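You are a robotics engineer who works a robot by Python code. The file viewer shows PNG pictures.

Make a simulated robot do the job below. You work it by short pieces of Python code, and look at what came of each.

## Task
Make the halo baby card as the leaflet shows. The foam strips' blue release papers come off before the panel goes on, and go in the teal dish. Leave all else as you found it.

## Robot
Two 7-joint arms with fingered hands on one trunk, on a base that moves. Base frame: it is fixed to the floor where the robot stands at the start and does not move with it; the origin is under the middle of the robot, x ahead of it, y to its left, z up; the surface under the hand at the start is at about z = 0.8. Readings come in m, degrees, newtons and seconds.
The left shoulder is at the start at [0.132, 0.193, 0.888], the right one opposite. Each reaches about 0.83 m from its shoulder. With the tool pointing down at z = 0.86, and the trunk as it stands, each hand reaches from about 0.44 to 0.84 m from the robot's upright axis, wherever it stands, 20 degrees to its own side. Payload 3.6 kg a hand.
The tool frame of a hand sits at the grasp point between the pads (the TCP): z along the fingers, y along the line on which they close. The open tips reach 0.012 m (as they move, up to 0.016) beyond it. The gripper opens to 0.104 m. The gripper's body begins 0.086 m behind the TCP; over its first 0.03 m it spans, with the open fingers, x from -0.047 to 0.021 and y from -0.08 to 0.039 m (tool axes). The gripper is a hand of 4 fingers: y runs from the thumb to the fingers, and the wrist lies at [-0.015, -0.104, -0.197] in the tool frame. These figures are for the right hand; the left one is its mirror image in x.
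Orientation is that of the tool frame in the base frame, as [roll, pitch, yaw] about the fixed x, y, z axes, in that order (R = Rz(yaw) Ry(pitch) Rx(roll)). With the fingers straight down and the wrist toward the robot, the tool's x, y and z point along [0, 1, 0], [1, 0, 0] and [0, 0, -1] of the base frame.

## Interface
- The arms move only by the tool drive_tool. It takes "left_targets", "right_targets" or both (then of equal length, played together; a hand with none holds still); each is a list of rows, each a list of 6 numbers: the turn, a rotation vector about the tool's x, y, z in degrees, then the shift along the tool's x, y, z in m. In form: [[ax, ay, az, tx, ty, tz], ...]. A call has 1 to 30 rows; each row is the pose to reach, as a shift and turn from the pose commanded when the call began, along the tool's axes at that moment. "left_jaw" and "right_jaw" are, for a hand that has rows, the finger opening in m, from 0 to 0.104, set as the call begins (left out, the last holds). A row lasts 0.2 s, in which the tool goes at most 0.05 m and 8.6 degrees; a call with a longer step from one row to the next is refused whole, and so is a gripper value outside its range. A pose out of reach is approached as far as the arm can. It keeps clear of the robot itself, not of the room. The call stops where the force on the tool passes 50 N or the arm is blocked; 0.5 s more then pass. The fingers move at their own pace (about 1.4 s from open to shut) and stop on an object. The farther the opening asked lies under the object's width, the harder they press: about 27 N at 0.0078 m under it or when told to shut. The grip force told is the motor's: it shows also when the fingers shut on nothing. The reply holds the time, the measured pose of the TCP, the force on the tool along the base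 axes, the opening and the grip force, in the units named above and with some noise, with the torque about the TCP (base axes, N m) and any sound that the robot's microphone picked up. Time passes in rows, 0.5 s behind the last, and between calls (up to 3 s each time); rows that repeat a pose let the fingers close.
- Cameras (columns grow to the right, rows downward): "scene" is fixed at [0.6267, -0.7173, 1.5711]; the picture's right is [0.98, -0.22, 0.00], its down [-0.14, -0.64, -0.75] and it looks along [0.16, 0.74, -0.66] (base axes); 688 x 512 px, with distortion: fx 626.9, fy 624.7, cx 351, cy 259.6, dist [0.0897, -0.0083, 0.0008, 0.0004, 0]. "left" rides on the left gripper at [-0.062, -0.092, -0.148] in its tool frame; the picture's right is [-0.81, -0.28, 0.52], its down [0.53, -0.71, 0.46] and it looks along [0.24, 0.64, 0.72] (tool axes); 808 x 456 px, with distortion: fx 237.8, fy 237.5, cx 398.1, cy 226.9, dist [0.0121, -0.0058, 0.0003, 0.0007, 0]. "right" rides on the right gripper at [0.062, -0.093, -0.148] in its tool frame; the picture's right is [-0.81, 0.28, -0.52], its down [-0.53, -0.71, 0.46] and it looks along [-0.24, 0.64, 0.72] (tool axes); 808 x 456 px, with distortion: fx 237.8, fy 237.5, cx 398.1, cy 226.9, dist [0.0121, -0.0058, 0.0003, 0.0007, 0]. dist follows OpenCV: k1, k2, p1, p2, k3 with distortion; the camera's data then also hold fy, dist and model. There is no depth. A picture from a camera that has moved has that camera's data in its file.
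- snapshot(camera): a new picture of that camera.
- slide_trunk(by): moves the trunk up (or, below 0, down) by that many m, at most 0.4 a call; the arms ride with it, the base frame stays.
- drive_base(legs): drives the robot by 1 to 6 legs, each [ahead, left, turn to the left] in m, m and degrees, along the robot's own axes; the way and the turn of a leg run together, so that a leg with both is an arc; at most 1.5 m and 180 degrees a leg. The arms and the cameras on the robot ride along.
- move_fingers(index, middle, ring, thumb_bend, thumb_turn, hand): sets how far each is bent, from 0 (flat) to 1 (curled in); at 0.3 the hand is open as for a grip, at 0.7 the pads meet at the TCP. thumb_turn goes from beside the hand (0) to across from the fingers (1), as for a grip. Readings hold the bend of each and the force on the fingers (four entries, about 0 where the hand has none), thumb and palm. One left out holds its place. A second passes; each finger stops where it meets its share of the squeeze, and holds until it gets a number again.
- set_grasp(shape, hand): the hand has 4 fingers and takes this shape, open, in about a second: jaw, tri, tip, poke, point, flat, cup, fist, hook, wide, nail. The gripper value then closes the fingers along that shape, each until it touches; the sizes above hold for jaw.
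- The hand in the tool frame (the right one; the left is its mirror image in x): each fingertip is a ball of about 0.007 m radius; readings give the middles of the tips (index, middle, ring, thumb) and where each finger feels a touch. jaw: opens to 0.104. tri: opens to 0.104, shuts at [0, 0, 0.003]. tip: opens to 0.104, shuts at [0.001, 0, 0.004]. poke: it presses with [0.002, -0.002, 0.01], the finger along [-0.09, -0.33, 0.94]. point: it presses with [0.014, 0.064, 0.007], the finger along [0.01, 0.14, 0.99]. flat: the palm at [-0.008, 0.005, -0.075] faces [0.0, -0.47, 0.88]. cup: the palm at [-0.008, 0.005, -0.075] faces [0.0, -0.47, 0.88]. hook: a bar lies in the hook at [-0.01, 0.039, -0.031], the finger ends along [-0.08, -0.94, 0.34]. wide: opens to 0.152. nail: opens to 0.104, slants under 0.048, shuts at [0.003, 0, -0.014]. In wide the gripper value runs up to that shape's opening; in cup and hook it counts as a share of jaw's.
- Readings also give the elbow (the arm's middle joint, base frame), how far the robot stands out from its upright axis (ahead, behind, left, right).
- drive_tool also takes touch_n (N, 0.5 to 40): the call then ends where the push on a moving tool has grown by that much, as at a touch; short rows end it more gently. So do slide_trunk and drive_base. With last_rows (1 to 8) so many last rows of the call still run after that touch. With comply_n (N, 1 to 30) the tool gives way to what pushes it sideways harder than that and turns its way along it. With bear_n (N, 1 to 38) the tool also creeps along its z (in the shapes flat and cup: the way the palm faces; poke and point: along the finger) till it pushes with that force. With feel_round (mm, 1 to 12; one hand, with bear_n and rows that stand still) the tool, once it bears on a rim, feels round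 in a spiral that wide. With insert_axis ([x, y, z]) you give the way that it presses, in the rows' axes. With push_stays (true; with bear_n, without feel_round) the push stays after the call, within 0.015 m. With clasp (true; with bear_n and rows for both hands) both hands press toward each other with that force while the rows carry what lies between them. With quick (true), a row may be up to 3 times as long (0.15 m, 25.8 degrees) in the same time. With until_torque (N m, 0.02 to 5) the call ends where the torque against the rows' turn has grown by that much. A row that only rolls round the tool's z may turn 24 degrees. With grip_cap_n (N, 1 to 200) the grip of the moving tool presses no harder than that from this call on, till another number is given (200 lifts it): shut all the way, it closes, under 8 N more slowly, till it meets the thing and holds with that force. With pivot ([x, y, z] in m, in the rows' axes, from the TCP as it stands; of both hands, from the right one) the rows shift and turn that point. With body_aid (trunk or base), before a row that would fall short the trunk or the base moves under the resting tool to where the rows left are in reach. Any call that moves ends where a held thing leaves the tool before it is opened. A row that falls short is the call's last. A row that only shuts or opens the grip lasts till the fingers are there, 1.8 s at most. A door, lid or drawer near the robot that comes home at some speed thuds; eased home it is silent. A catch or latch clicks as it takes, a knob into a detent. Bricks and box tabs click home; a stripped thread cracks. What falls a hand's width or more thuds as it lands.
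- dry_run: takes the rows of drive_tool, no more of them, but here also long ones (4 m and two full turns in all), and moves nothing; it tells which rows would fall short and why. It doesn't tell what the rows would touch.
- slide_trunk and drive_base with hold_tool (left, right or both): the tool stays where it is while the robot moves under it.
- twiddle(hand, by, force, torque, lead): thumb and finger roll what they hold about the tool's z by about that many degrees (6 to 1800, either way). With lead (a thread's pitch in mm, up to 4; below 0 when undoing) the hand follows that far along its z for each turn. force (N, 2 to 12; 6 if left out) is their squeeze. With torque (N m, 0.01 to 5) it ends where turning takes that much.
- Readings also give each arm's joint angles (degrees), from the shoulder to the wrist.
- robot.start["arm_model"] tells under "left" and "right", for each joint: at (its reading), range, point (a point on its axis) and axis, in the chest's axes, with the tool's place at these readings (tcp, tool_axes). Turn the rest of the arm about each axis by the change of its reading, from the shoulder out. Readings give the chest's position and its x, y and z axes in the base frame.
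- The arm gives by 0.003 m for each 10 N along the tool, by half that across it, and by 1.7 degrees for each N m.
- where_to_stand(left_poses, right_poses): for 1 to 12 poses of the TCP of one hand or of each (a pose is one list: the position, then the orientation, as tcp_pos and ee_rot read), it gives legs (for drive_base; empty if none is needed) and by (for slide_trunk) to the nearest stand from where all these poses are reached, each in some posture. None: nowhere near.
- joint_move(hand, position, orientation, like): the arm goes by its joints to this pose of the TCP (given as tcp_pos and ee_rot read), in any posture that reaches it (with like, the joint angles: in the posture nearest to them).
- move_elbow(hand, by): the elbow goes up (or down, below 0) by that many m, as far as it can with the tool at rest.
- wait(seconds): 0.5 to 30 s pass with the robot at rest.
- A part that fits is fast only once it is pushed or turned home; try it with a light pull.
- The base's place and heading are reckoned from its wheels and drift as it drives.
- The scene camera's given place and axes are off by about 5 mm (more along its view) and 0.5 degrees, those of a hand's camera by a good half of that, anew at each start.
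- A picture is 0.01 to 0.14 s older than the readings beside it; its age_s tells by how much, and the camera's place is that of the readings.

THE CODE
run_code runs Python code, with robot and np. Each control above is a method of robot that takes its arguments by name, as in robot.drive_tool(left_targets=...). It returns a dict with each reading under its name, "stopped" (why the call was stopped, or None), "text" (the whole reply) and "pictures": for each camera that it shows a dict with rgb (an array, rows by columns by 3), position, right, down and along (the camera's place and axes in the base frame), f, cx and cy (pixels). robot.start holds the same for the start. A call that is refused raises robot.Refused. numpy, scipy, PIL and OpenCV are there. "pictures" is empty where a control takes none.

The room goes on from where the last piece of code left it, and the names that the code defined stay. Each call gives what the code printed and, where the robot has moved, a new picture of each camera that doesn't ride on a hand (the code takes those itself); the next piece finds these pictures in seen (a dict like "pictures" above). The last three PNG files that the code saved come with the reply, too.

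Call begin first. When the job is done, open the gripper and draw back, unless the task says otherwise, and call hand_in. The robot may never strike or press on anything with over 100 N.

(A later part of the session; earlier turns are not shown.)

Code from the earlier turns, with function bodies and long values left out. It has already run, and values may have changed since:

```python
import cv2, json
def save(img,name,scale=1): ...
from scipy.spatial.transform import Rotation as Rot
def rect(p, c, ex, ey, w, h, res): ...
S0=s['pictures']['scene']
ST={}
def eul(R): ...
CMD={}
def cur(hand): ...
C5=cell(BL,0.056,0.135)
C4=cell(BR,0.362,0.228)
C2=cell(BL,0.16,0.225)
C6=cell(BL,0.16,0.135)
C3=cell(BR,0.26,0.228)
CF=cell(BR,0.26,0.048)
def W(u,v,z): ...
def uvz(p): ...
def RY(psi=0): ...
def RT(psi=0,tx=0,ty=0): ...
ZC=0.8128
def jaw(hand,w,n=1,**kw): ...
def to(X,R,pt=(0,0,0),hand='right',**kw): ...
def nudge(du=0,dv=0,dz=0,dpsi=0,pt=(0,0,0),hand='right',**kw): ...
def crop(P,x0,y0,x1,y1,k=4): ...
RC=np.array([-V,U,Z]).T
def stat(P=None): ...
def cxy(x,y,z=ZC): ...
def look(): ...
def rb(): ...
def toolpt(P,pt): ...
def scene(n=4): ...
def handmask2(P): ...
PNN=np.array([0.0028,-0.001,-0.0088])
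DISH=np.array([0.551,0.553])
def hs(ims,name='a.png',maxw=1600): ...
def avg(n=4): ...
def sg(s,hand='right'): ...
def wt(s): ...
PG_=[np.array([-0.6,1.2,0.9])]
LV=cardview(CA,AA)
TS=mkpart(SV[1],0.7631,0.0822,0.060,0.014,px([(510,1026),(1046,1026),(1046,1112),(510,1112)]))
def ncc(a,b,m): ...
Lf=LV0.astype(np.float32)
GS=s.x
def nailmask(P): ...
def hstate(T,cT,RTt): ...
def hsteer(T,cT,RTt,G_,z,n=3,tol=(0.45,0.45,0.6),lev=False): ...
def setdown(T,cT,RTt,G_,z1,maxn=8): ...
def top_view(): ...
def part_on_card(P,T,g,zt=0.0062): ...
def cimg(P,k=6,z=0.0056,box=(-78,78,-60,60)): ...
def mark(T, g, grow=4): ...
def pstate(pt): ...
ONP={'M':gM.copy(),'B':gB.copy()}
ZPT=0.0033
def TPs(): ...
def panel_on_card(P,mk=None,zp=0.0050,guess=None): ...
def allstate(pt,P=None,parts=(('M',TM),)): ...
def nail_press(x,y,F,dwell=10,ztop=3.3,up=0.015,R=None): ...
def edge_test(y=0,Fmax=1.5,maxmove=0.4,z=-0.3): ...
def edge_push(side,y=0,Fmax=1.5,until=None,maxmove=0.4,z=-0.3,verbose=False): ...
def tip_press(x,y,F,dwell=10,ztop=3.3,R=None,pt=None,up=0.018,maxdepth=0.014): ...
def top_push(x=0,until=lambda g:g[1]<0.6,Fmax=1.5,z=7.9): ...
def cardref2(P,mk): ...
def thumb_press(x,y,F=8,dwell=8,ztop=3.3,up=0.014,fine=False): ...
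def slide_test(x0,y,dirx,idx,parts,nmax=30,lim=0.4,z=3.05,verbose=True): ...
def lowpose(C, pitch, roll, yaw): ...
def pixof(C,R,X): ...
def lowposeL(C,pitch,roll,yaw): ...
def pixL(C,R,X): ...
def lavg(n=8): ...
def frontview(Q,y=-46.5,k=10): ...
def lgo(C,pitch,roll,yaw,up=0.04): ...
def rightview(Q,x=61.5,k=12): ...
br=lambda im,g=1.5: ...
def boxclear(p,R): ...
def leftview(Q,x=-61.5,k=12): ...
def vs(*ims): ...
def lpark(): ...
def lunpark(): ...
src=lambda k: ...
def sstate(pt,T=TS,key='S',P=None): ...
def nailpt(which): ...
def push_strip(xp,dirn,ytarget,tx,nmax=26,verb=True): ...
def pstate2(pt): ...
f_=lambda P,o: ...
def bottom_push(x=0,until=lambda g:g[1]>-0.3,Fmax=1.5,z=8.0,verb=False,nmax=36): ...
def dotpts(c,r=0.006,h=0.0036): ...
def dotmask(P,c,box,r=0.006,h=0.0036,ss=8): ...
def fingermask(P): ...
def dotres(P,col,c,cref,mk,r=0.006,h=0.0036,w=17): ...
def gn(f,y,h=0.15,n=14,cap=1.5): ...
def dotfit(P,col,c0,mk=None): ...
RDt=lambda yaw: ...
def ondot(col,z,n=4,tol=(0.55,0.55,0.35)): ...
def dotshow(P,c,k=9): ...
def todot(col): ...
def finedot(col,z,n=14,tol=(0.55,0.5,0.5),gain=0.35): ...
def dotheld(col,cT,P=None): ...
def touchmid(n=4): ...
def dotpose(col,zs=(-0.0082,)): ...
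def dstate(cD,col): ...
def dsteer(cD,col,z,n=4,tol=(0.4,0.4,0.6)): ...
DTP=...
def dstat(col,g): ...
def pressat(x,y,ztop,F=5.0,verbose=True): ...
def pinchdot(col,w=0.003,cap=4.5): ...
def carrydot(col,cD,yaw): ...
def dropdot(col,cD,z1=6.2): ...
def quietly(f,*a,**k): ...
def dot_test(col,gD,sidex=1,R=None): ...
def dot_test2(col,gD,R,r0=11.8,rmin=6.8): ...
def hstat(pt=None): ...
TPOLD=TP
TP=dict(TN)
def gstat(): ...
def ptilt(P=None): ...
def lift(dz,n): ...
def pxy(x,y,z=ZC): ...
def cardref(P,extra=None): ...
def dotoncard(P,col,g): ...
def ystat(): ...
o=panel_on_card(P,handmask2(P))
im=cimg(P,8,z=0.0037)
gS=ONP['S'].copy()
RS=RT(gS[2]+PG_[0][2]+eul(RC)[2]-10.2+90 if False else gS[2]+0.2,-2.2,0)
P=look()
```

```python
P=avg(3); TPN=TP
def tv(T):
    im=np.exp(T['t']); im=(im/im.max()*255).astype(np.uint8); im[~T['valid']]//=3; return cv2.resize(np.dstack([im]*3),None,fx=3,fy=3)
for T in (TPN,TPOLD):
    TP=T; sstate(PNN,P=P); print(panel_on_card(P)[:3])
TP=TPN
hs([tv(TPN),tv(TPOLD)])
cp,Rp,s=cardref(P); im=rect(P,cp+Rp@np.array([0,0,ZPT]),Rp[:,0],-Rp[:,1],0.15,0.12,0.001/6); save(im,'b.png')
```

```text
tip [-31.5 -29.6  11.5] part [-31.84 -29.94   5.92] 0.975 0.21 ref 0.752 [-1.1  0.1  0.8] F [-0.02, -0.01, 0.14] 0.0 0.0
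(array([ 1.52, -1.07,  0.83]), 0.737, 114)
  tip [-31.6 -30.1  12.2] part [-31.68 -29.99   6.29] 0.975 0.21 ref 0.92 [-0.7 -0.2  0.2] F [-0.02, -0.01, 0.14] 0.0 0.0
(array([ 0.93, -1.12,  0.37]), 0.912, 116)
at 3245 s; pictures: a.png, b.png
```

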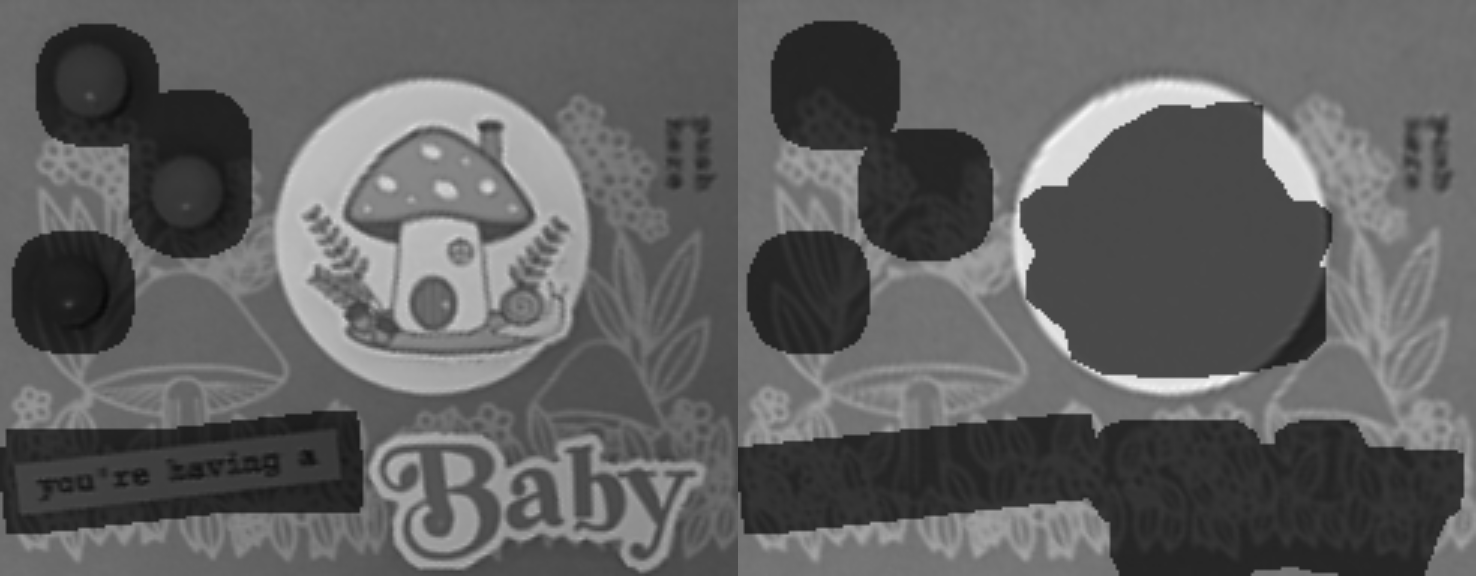

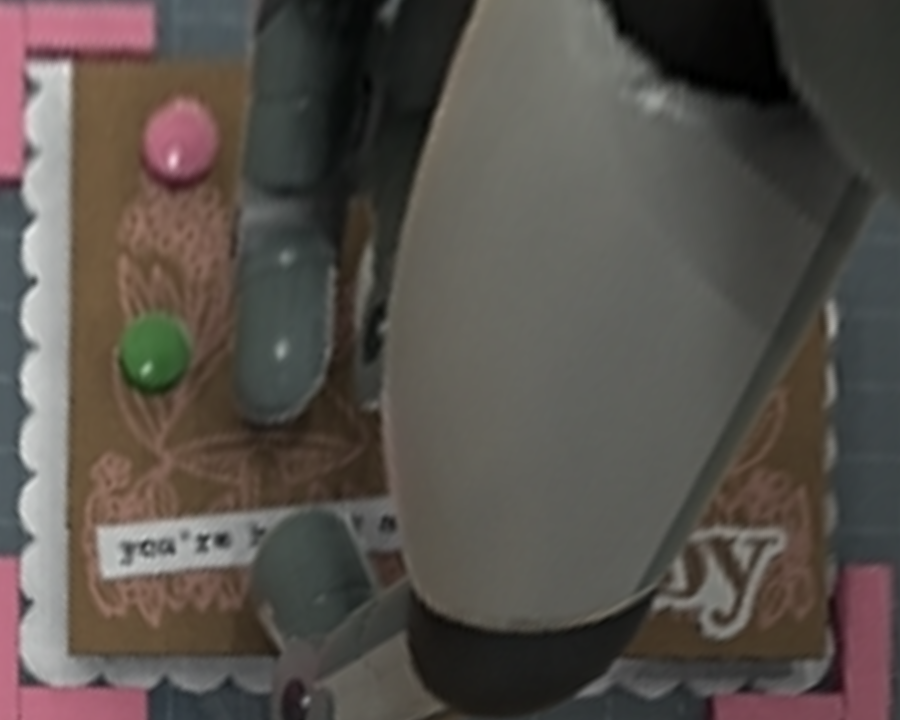

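```python
TP=dict(TPOLD); TP['valid']=TPOLD['valid'].copy()
for gd in ([-29.9,23.4],[-30.3,20]): mark(DTP,[*gd,0],grow=2)
TPV2=TP['valid'].copy()
PG_[0]=np.array([1.0,-1.05,0.24])
gS=np.array([-31.65,-30.05,6.3])
def sgo(tz,n=4,tol=0.5):
    for i in range(n):
        L,g=sstate(PNN); d=(np.array([gS[0],gS[1],tz])-L)/1000
        if np.abs(d).max()<tol/1000 or ST['right_mean force'][2]>0.9: break
        k=0.9 if np.abs(d).max()>0.002 else 0.55; nudge(du=d[1]*k,dv=-d[0]*k,dz=d[2]*k,step=0.003,hold=3)
sgo(6.5)
for i in range(14):
    if ST['right_mean force'][2]>2.5: break
    nudge(dz=-0.0005,hold=3); L,g=sstate(PNN)
P=look(); cp,Rp,s=cardref(P); print([(Rp.T@(toolpt(P,t)-cp)*1000).round(1) for t in (ST['right_touch'] or []) if t],ST['right_fingertips'])
hs([crop(P,340,210,450,330,7)])
```

```text
tip [-31.5 -30.1  12.2] part [-31.67 -29.99   6.29] 0.974 0.21 ref 0.921 [-0.7 -0.2  0.1] F [-0.02, -0.01, 0.14] 0.0 0.0
  tip [-31.7 -30.1   7.1] part [-31.69 -29.94   6.39] 0.98 0.23 ref 0.922 [-1.3 -1.2  0.2] F [0.04, 0.0, 0.34] 0.0 0.1
  tip [-31.7 -30.2   6.2] part [-31.68 -30.02   6.29] 0.98 0.24 ref 0.932 [-0.5 -0.4  1. ] F [-0.1, 0.33, -0.09] 0.1 0.0
  tip [-31.7 -30.2   6.2] part [-31.66 -30.02   6.29] 0.981 0.24 ref 0.932 [-0.5 -0.4  1.1] F [-0.28, -0.46, 0.2] 0.1 0.0
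  tip [-31.7 -30.2   6.1] part [-31.69 -30.03   6.31] 0.982 0.24 ref 0.931 [-0.5 -0.4  1.2] F [0.28, 0.23, -0.16] 0.0 0.0
  tip [-31.7 -30.3   6.2] part [-31.67 -30.04   6.26] 0.981 0.24 ref 0.933 [-0.5 -0.4  1.1] F [0.17, 0.17, -0.59] 0.1 0.0
  tip [-31.6 -30.2   5.3] part [-31.69 -30.09   6.12] 0.969 0.25 ref 0.935 [-0.8 -0.5  1.1] F [0.13, 0.02, 0.86] 0.1 0.9
  tip [-31.6 -30.4   5.1] part [-31.63 -30.1    6.33] 0.975 0.26 ref 0.932 [-1.   0.1  0.3] F [-0.27, 0.05, 1.76] 0.0 2.3
  tip [-32.  -30.6   5.3] part [-31.66 -30.1    6.39] 0.976 0.24 ref 0.932 [-0.8 -0.1  0.4] F [-0.3, 0.18, 2.78] 0.0 2.7
[array([-30.1, -45.4,   2.6])] [[0.0023, 0.0163, -0.014], [-0.0087, -0.0025, -0.0477], [-0.0253, -0.0067, -0.0551], [0.0026, -0.0157, -0.0146]]
at 3252 s; pictures: scene, a.png
```

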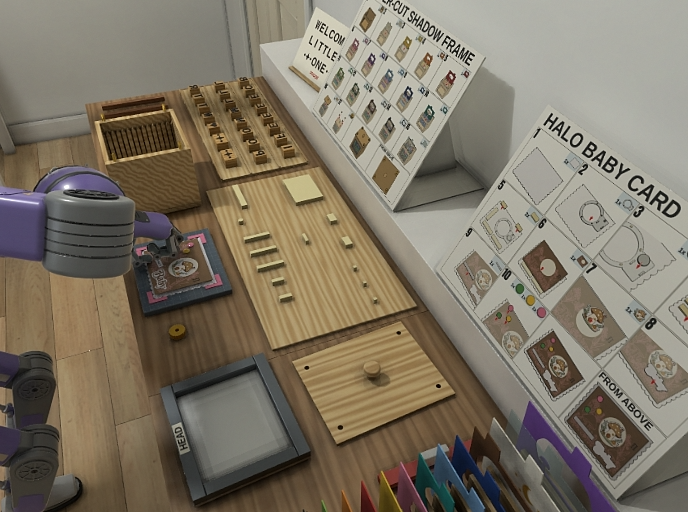

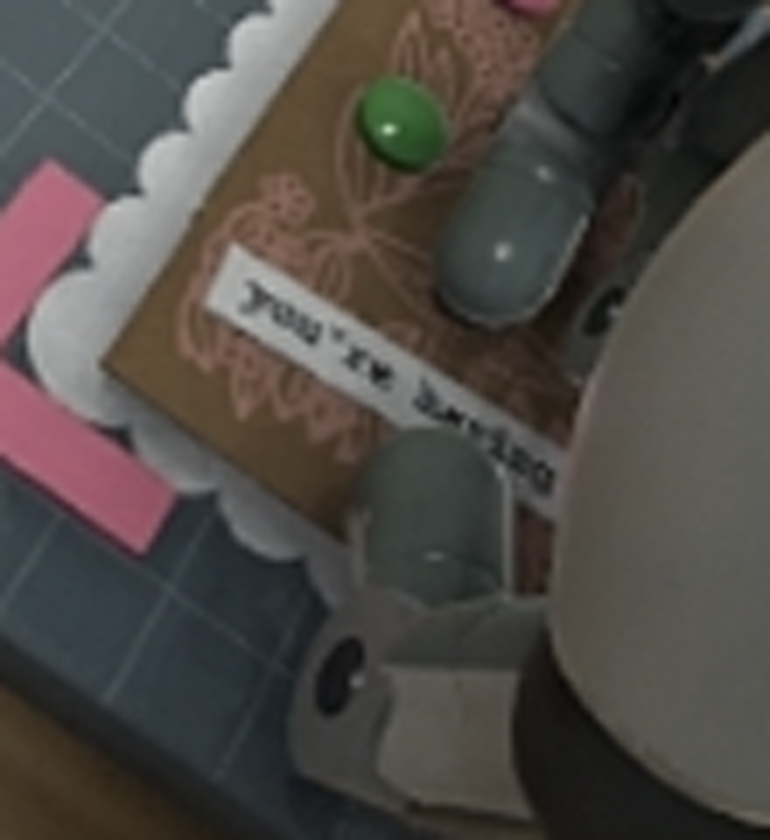

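```python
def tilt(a,pt,**kw):
    p,R=cur('right'); return to(p+R@pt,R@Rot.from_rotvec(np.radians([a,0,0])).as_matrix(),pt,astep=1.0,hold=3,**kw)
ptT=np.array(ST['right_fingertips'][3])+[0,0,0.007]
p,R=cur('right'); print('index dz per deg',((R@Rot.from_rotvec(np.radians([1,0,0])).as_matrix()-R)@np.array([0,0.032,0]))[2])
for i in range(6):
    tilt(0.5,ptT); L,g=sstate(PNN)
    if ST['right_finger forces'][0]>0.7: break
P=look(); cp,Rp,s=cardref(P); print(i,[(Rp.T@(toolpt(P,t)-cp)*1000).round(1) for t in (ST['right_touch'] or []) if t],ST['right_fingertips'])
```

```text
index dz per deg -0.0005582524545332152
  tip [-31.7 -30.4   4.8] part [-31.66 -30.16   6.33] 0.98 0.26 ref 0.933 [-1.  -0.1  0.4] F [0.19, -0.3, 2.46] 0.0 2.7
  tip [-31.7 -30.8   4.7] part [-31.73 -30.01   6.35] 0.974 0.28 ref 0.94 [-1.   0.1  2.1] F [-0.08, -0.14, 3.39] 1.8 1.7
1 [array([-37.5, -19.9,   3.8]), array([-28.2, -45.2,   2.3])] [[0.0035, 0.0147, -0.0138], [-0.0092, -0.0038, -0.047], [-0.0253, -0.0067, -0.0551], [0.0025, -0.0164, -0.0156]]
at 3254 s; pictures: scene
```

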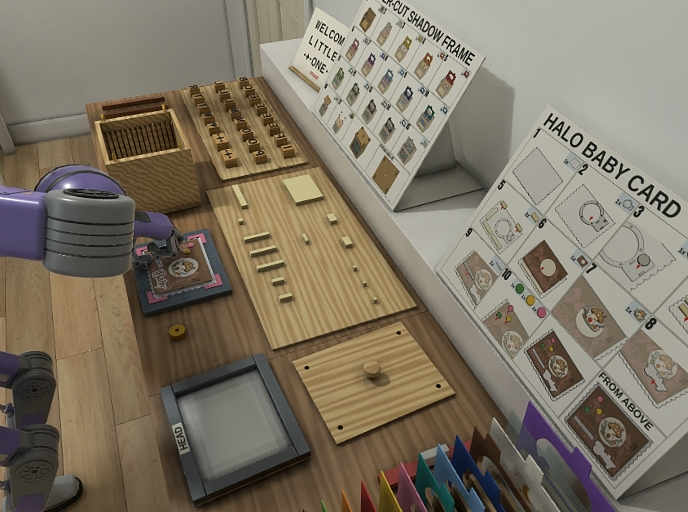

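```python
def sst():
    P=look(); L,g=sstate(PNN,P=P); cp,Rp,s=cardref(P); print('     w',ST['right_grip_width'],'touch',[(Rp.T@(toolpt(P,t)-cp)*1000).round(1).tolist() for t in (ST['right_touch'] or []) if t],'tips',[(Rp.T@(toolpt(P,ST['right_fingertips'][k])-cp)*1000).round(1).tolist() for k in (0,3)],ST.get('sound')); return P
r=jaw('right',0.002,10,grip_cap_n=5,bear_n=3); print(r['stopped']); CMD.clear(); wt(0.6); P=sst(); print(panel_on_card(P)[:3])
hs([crop(P,340,210,450,330,7)])
```

```text
!! stopped: stopped in row 8 (right hand): the held thing left the tool; the commanded pose is now the measured one err 0.0040 0.5
stopped in row 8 (right hand): the held thing left the tool; the commanded pose is now the measured one
  tip [-31.1 -30.5   5.4] part [-31.82 -30.13   6.48] 0.974 0.16 ref 0.939 [-0.5  1.7  1.9] F [0.56, 0.1, 1.63] 0.1 0.0
     w 0.0001 touch [[-36.5, -19.4, 4.4], [-28.1, -45.0, 2.9]] tips [[-33.1, -27.1, 11.4], [-31.1, -37.2, 12.7]] None
(array([-0.41, -0.16,  2.12]), 0.94, 119)
at 3257 s; pictures: scene, a.png
```

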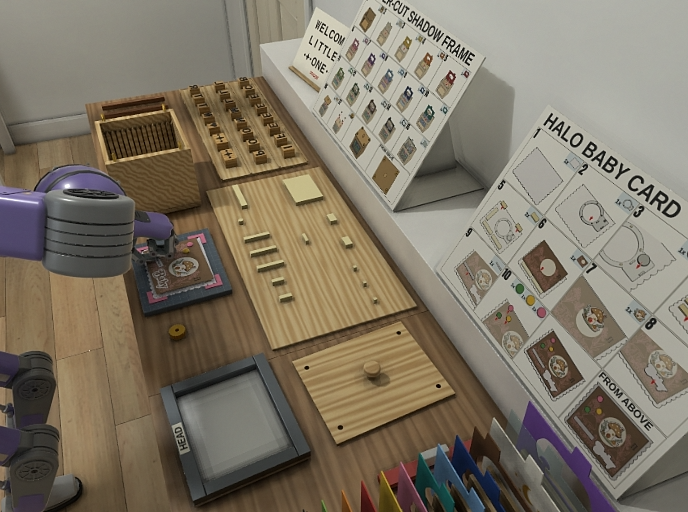

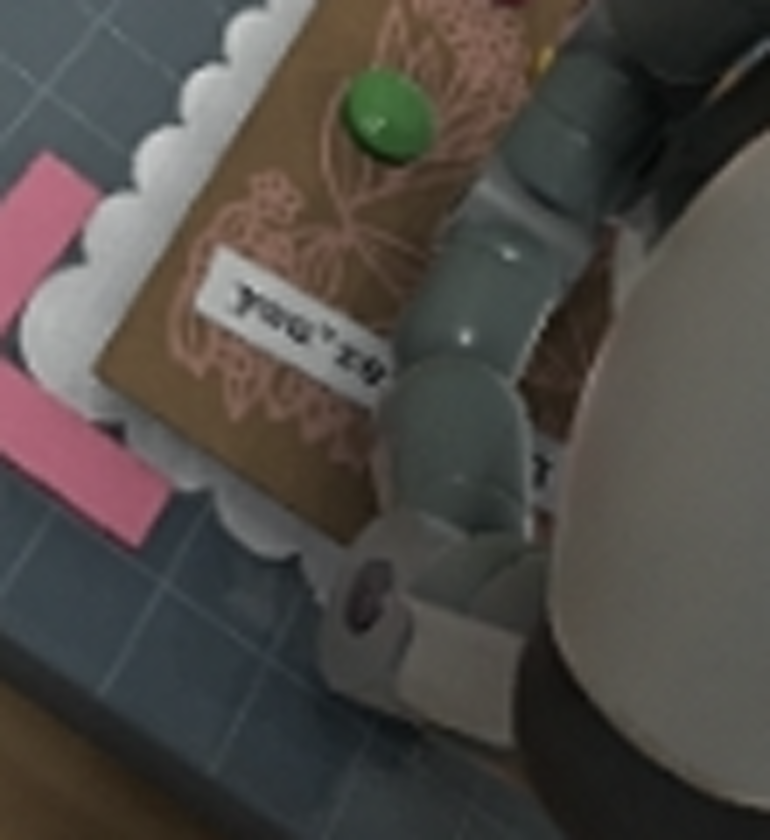

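```python
rb(); nudge(dz=0.003,step=0.001,hold=2); stat(); P1=sst(); nudge(dz=0.018,step=0.006); to(cxy(-10,0,0.85),RY(0),PNN)
P=top_view(); print(panel_on_card(P)[:3]); print(part_on_card(P,TS,GS,zt=0.0041)); hs([cimg(P,8,z=0.0037)])
```

```text
w 0.0001 ff [0.0, 0.0, 0.0, 0.0, 0.1, 0.0] F [0.24, -0.16, -0.04] touch None 
  tip [-31.1 -30.9   7.4] part [-31.73 -29.96   6.62] 0.97 0.16 ref 0.944 [0.7 0.6 1. ] F [0.24, -0.16, -0.04] 0.0 0.1
     w 0.0001 touch [[-36.4, -19.8, 6.4], [-28.0, -45.4, 4.9]] tips [[-32.9, -26.7, 12.7], [-31.0, -37.6, 14.6]] None
(array([-0.16,  0.1 ,  2.07]), 0.986, 281)
(array([-31.66, -30.06,   6.39]), 0.994, 0.49, 0.987)
at 3262 s; pictures: scene, a.png
```

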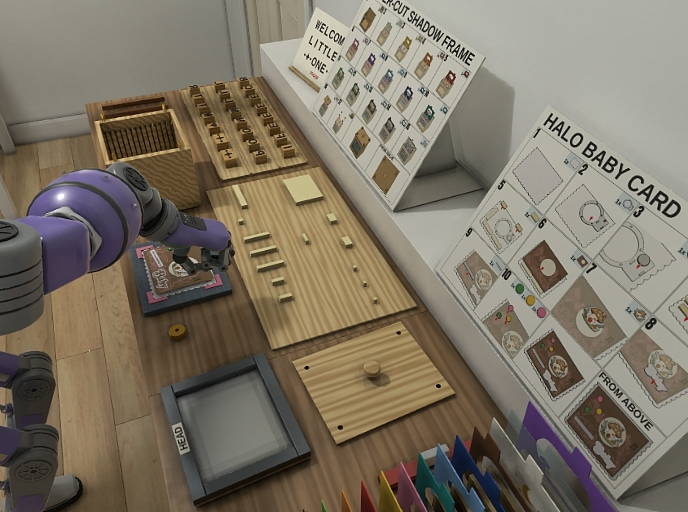

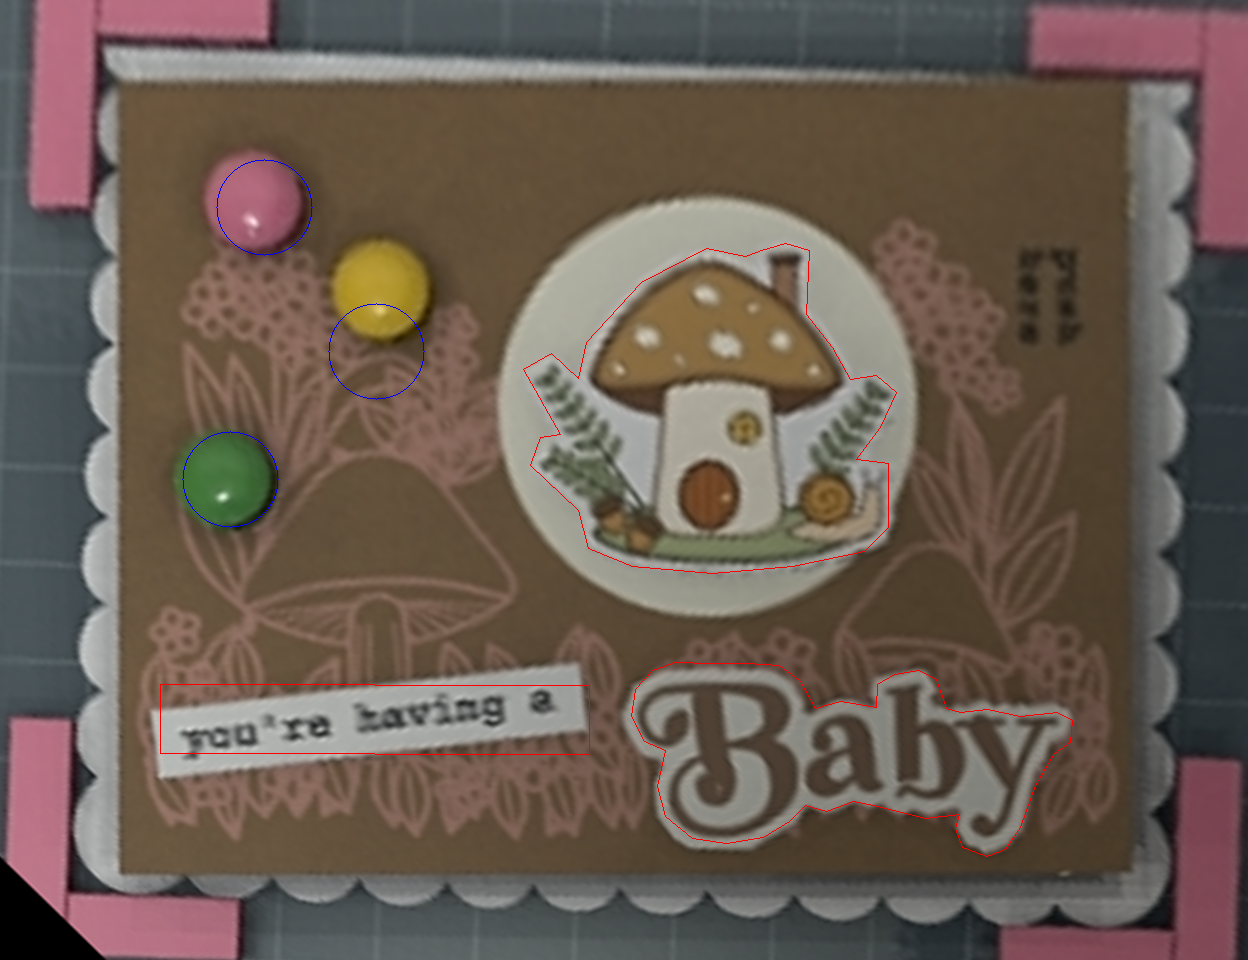

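```python
import os,glob
print(os.getcwd(),[(f,os.path.getsize(f)) for f in sorted(glob.glob('*'))][:80])
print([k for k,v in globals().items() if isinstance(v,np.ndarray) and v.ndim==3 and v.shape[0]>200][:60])
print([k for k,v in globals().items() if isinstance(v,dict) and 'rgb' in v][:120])
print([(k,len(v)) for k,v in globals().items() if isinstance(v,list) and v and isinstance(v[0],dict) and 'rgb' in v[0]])
```

```text
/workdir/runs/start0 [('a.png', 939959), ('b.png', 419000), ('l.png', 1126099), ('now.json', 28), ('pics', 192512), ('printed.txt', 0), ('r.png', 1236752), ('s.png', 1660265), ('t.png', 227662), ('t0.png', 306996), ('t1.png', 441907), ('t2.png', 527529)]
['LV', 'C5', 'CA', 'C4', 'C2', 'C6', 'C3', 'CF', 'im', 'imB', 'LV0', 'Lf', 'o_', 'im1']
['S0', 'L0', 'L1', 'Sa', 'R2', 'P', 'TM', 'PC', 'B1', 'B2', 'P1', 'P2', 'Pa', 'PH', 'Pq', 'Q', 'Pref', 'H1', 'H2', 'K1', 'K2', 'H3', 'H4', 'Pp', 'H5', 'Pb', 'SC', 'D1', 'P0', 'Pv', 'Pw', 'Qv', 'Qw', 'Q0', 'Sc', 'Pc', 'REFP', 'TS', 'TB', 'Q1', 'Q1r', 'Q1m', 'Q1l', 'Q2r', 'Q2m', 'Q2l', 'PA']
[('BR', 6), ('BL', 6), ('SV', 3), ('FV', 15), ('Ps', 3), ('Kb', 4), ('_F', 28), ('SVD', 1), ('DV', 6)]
at 3262 s; pictures: none, as the robot has not moved
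```

```python
for k in ['LV', 'C5', 'CA', 'C4', 'C2', 'C6', 'C3', 'CF','LV0','Lf']: print(k,globals()[k].shape,globals()[k].dtype)
def u8(a): return a if a.dtype==np.uint8 else np.clip(a,0,255).astype(np.uint8)
hs([u8(LV)],'a.png'); hs([u8(Lf)],'b.png'); hs([u8(C6),u8(CF)],'l.png')
```

```text
LV (1024, 1280, 3) uint8
C5 (1000, 1100, 3) uint8
CA (1000, 1100, 3) uint8
C4 (1000, 1100, 3) uint8
C2 (1000, 1100, 3) uint8
C6 (1000, 1100, 3) uint8
C3 (1000, 1100, 3) uint8
CF (1000, 1100, 3) uint8
LV0 (1024, 1280, 3) uint8
Lf (1024, 1280, 3) float32
at 3262 s; pictures: a.png, b.png, l.png
```

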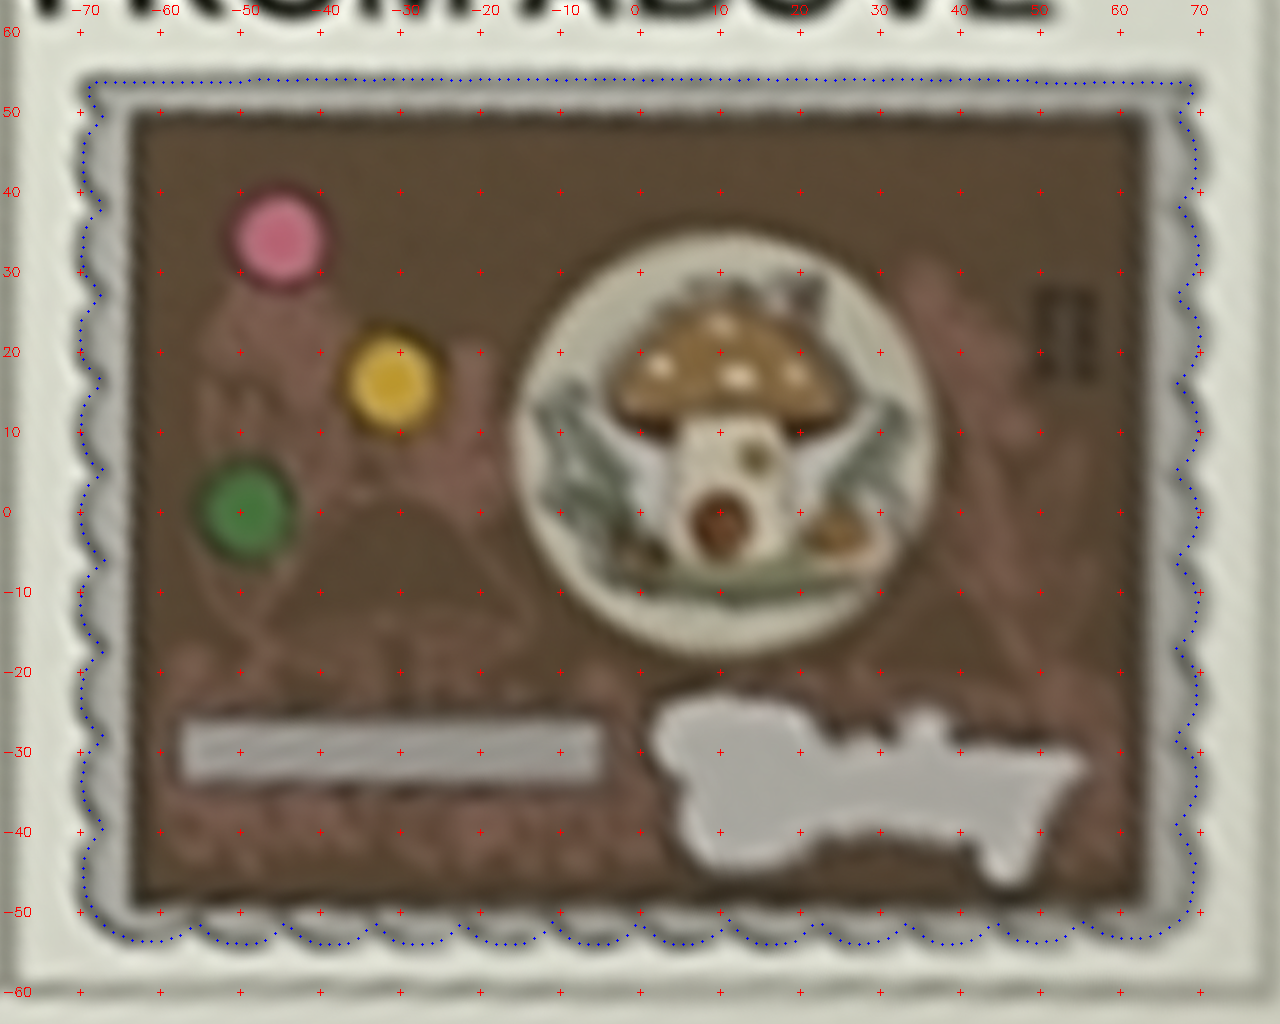

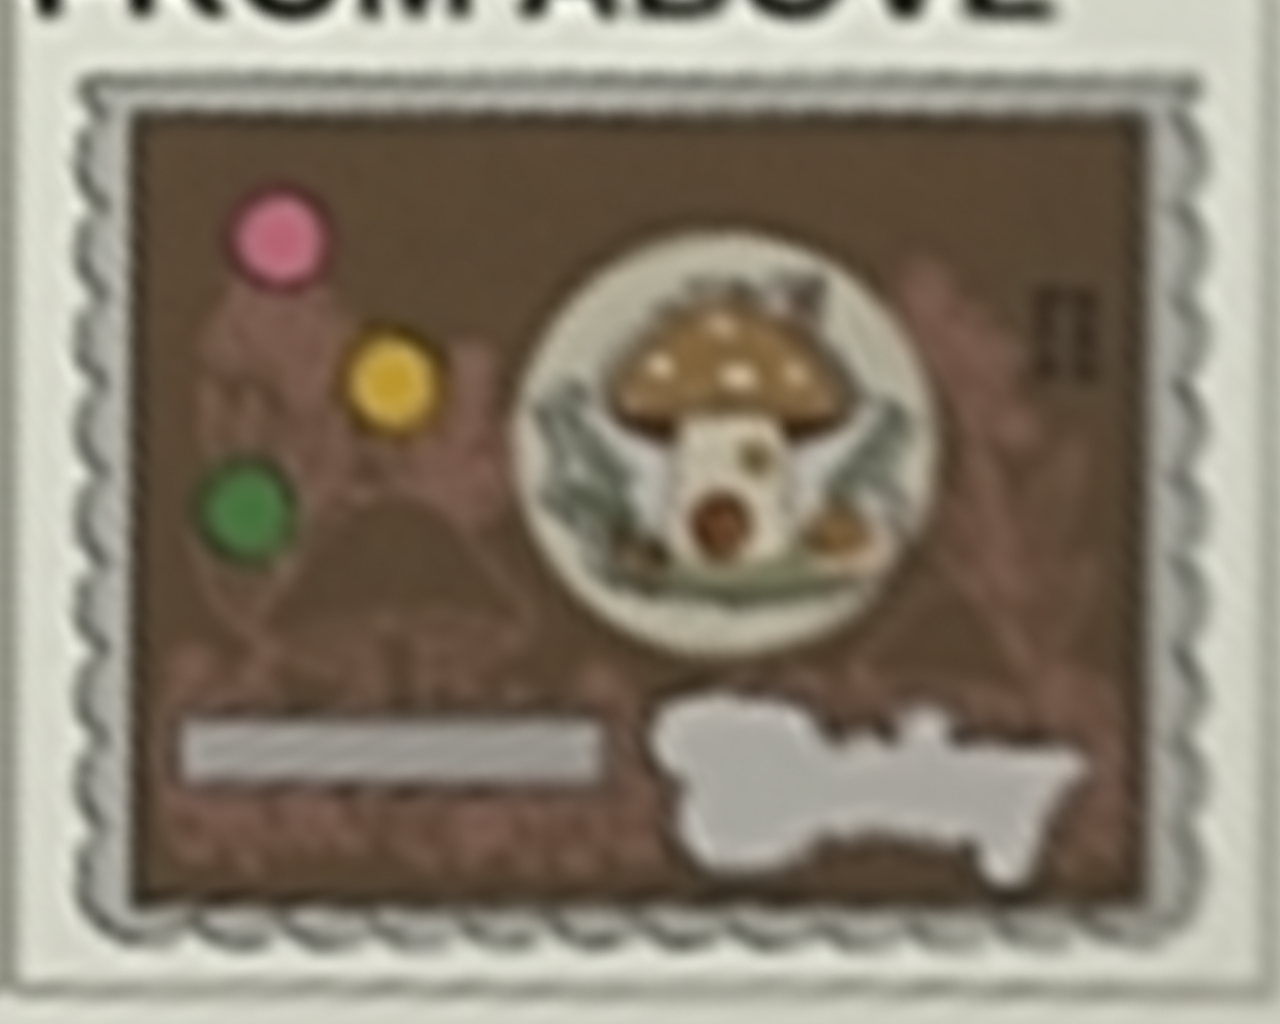

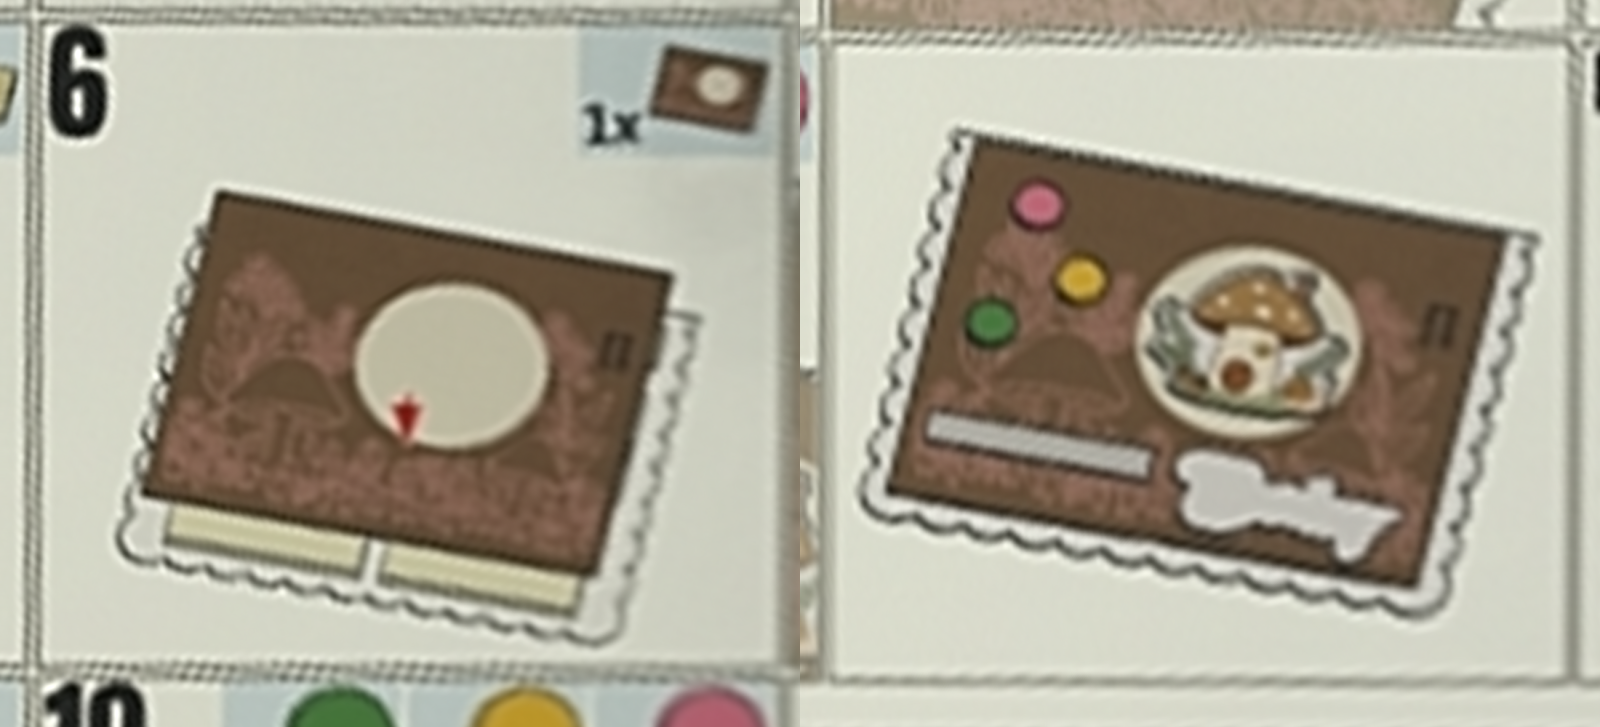

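```python
hs([C2,C3],'a.png'); hs([C4,C5],'b.png')
print(os.listdir('pics')[:5],len(os.listdir('pics')))
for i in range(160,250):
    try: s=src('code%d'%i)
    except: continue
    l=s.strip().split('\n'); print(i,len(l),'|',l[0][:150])
```

```text
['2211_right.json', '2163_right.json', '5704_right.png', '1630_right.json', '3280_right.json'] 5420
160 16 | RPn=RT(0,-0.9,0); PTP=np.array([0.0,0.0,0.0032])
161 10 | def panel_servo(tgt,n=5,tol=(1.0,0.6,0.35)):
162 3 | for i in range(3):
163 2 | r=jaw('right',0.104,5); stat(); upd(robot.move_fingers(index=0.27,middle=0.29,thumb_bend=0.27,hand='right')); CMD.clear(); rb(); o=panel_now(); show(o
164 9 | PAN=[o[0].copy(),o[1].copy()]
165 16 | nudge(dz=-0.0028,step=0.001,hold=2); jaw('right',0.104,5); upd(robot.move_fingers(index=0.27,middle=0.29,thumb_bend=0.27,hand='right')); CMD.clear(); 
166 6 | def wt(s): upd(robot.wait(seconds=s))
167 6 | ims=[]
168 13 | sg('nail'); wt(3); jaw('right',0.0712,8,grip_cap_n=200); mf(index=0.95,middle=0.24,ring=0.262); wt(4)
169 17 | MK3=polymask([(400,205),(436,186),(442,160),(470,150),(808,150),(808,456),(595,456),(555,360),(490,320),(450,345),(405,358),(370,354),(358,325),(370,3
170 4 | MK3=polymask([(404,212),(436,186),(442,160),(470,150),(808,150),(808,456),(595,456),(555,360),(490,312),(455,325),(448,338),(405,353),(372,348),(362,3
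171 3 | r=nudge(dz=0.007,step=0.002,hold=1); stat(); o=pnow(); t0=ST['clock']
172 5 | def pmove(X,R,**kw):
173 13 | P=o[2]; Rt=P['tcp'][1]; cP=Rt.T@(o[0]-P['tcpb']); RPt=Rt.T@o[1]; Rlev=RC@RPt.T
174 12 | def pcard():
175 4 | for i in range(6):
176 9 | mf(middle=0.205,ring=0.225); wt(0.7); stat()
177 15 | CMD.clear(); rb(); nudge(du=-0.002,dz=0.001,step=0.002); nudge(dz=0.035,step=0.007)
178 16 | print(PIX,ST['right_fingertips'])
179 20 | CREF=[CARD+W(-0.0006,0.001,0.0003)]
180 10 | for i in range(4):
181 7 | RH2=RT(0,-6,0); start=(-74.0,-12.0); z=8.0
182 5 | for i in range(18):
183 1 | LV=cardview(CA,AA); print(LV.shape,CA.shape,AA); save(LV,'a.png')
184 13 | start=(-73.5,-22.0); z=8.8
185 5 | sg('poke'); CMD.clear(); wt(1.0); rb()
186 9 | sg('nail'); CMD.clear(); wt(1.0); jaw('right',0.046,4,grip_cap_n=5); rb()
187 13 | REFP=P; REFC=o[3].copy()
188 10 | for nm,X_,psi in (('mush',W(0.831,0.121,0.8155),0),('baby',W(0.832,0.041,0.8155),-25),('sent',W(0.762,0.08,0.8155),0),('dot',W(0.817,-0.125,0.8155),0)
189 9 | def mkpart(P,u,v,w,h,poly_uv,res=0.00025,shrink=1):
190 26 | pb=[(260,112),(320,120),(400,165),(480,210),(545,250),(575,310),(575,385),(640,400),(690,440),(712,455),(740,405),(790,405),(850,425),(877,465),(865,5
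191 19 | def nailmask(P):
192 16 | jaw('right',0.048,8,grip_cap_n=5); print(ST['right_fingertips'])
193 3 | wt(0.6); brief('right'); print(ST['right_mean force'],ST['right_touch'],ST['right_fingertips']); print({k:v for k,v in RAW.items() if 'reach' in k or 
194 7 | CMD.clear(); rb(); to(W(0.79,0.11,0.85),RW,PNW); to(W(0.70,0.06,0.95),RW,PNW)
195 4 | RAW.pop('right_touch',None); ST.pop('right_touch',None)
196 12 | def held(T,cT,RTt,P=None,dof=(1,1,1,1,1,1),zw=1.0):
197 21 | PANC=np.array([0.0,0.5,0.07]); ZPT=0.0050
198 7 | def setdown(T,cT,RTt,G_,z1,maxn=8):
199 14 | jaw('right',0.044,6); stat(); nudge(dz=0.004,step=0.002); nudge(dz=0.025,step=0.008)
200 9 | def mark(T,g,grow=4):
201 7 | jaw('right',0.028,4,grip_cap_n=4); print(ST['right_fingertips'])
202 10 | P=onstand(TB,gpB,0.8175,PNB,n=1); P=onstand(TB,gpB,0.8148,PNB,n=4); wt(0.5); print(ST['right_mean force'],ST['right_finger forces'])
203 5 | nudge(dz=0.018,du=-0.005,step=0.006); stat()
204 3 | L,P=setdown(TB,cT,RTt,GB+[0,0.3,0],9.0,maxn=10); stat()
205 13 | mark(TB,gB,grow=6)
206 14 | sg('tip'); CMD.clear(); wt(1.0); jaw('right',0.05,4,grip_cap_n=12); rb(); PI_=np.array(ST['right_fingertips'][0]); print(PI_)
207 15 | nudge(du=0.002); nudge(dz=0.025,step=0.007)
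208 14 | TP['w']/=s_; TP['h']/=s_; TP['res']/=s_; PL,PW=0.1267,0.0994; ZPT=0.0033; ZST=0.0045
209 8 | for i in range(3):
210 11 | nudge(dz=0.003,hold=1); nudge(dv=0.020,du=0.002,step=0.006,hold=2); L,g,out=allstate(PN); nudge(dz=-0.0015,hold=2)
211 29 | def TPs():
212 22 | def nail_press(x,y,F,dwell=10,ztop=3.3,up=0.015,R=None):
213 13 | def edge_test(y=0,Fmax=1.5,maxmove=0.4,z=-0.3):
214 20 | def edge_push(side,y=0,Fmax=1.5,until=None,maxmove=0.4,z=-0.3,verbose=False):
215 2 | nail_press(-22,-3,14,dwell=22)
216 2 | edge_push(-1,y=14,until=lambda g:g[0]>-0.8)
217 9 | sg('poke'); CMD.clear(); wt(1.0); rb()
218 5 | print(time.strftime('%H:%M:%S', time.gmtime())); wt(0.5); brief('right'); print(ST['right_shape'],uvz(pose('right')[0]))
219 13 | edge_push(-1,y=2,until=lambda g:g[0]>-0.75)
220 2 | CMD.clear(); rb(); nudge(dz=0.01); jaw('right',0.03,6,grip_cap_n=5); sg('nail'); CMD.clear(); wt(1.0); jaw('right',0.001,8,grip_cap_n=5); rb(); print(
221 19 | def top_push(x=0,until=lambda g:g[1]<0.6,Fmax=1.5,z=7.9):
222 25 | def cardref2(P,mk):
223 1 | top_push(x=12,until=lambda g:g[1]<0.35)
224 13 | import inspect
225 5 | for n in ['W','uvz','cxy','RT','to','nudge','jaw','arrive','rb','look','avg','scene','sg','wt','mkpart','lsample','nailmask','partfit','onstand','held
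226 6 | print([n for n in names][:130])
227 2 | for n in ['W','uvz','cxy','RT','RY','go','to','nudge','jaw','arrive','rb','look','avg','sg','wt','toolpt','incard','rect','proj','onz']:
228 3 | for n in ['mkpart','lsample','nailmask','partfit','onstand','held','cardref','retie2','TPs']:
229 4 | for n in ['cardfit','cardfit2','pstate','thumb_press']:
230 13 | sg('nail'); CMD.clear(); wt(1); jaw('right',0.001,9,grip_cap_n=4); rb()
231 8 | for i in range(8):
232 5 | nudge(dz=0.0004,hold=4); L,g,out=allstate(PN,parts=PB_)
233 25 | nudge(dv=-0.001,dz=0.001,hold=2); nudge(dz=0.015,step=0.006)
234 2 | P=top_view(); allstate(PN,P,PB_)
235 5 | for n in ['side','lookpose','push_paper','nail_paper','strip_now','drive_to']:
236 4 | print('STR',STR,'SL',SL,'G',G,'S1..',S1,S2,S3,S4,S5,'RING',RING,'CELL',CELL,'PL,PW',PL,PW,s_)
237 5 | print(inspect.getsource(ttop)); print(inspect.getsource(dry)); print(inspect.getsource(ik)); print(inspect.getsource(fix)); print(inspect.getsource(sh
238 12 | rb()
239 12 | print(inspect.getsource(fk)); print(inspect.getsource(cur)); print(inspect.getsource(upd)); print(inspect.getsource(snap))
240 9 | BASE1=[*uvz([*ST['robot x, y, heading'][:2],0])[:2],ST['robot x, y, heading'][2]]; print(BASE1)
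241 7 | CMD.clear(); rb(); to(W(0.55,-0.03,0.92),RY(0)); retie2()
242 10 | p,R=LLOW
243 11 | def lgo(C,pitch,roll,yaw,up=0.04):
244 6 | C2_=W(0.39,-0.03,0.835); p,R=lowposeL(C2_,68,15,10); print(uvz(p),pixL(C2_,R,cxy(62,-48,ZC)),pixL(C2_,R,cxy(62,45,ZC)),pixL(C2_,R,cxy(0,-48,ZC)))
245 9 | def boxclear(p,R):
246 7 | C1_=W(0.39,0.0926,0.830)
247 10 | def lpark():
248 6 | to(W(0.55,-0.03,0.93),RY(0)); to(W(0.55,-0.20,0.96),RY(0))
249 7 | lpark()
at 3262 s; pictures: a.png, b.png
```

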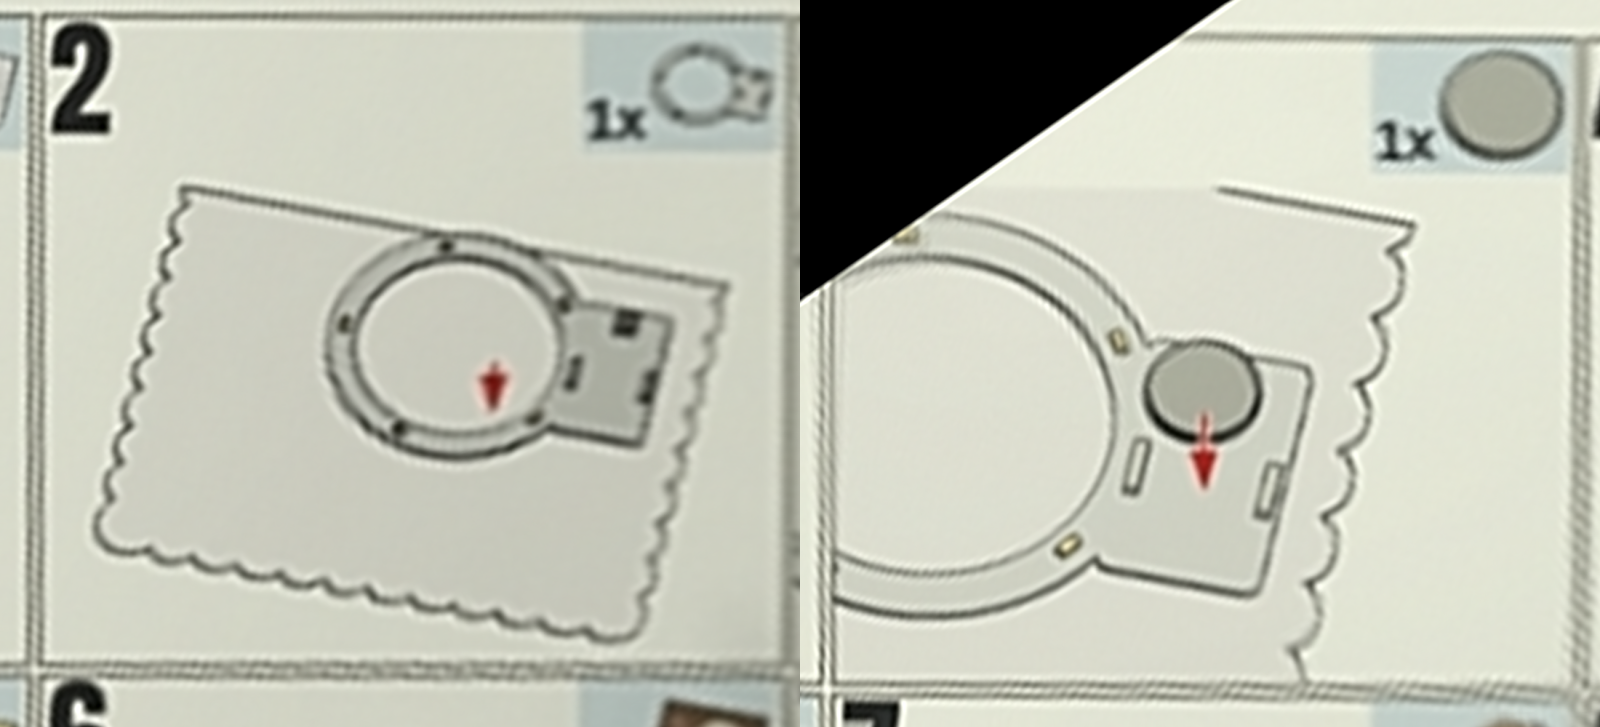

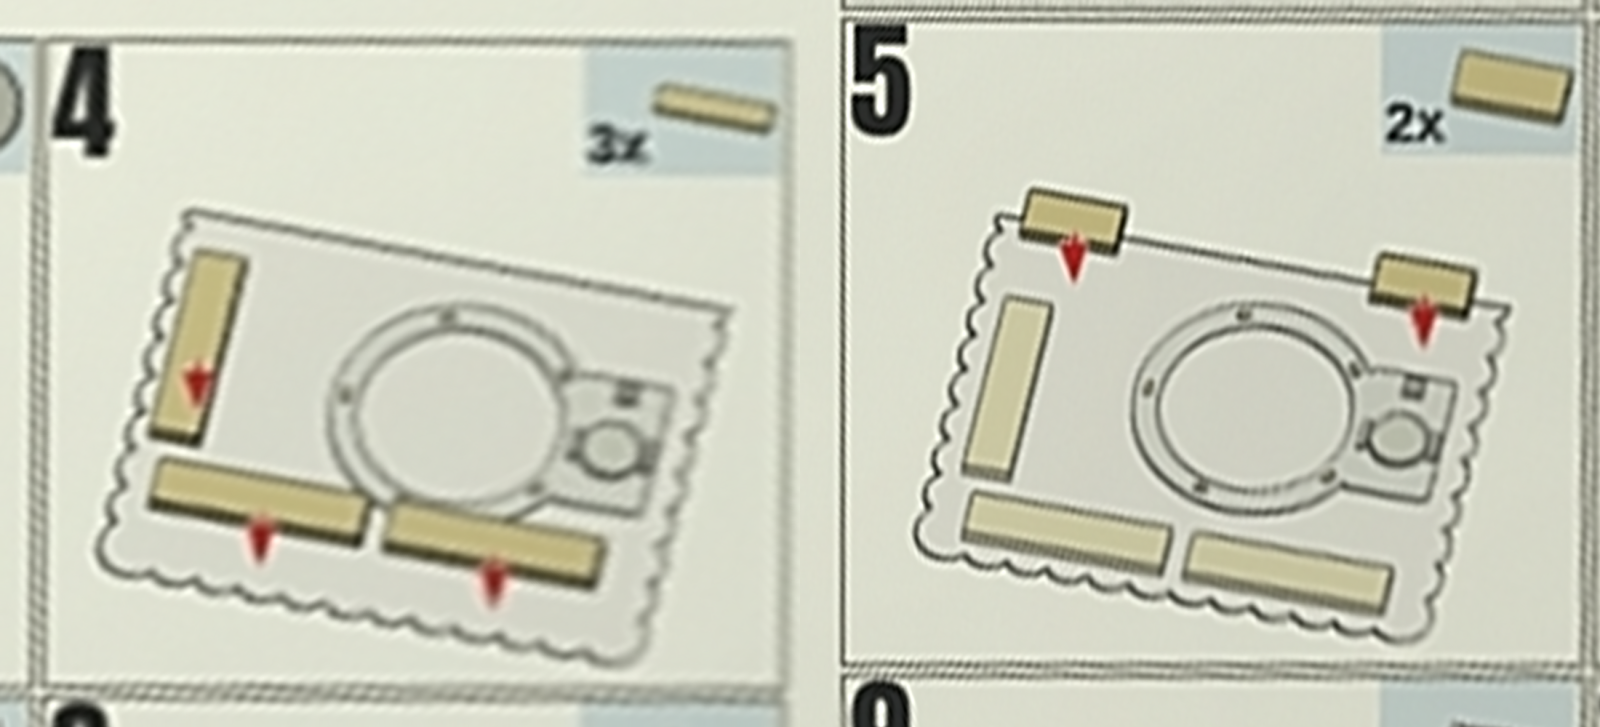

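```python
Q=scene(4)
save(np.hstack([cv2.resize(S0['rgb'][60:512,60:480],None,fx=2,fy=2,interpolation=cv2.INTER_CUBIC),cv2.resize(Q['rgb'][60:512,60:480],None,fx=2,fy=2,interpolation=cv2.INTER_CUBIC)]),'a.png')
print(uvz(DISH))
save(crop(Q,150,305,210,355,12),'b.png')
```

```text
Traceback (most recent call last):
  File "code337", line 3, in <module>
    print(uvz(DISH))
          ~~~^^^^^^
  File "code13", line 3, in uvz
    def uvz(p): p=np.array(p); return np.array([p@U,p@V,p[2]])
                                                ~^~
ValueError: matmul: Input operand 1 has a mismatch in its core dimension 0, with gufunc signature (n?,k),(k,m?)->(n?,m?) (size 3 is different from 2)
at 3262 s; pictures: a.png
```

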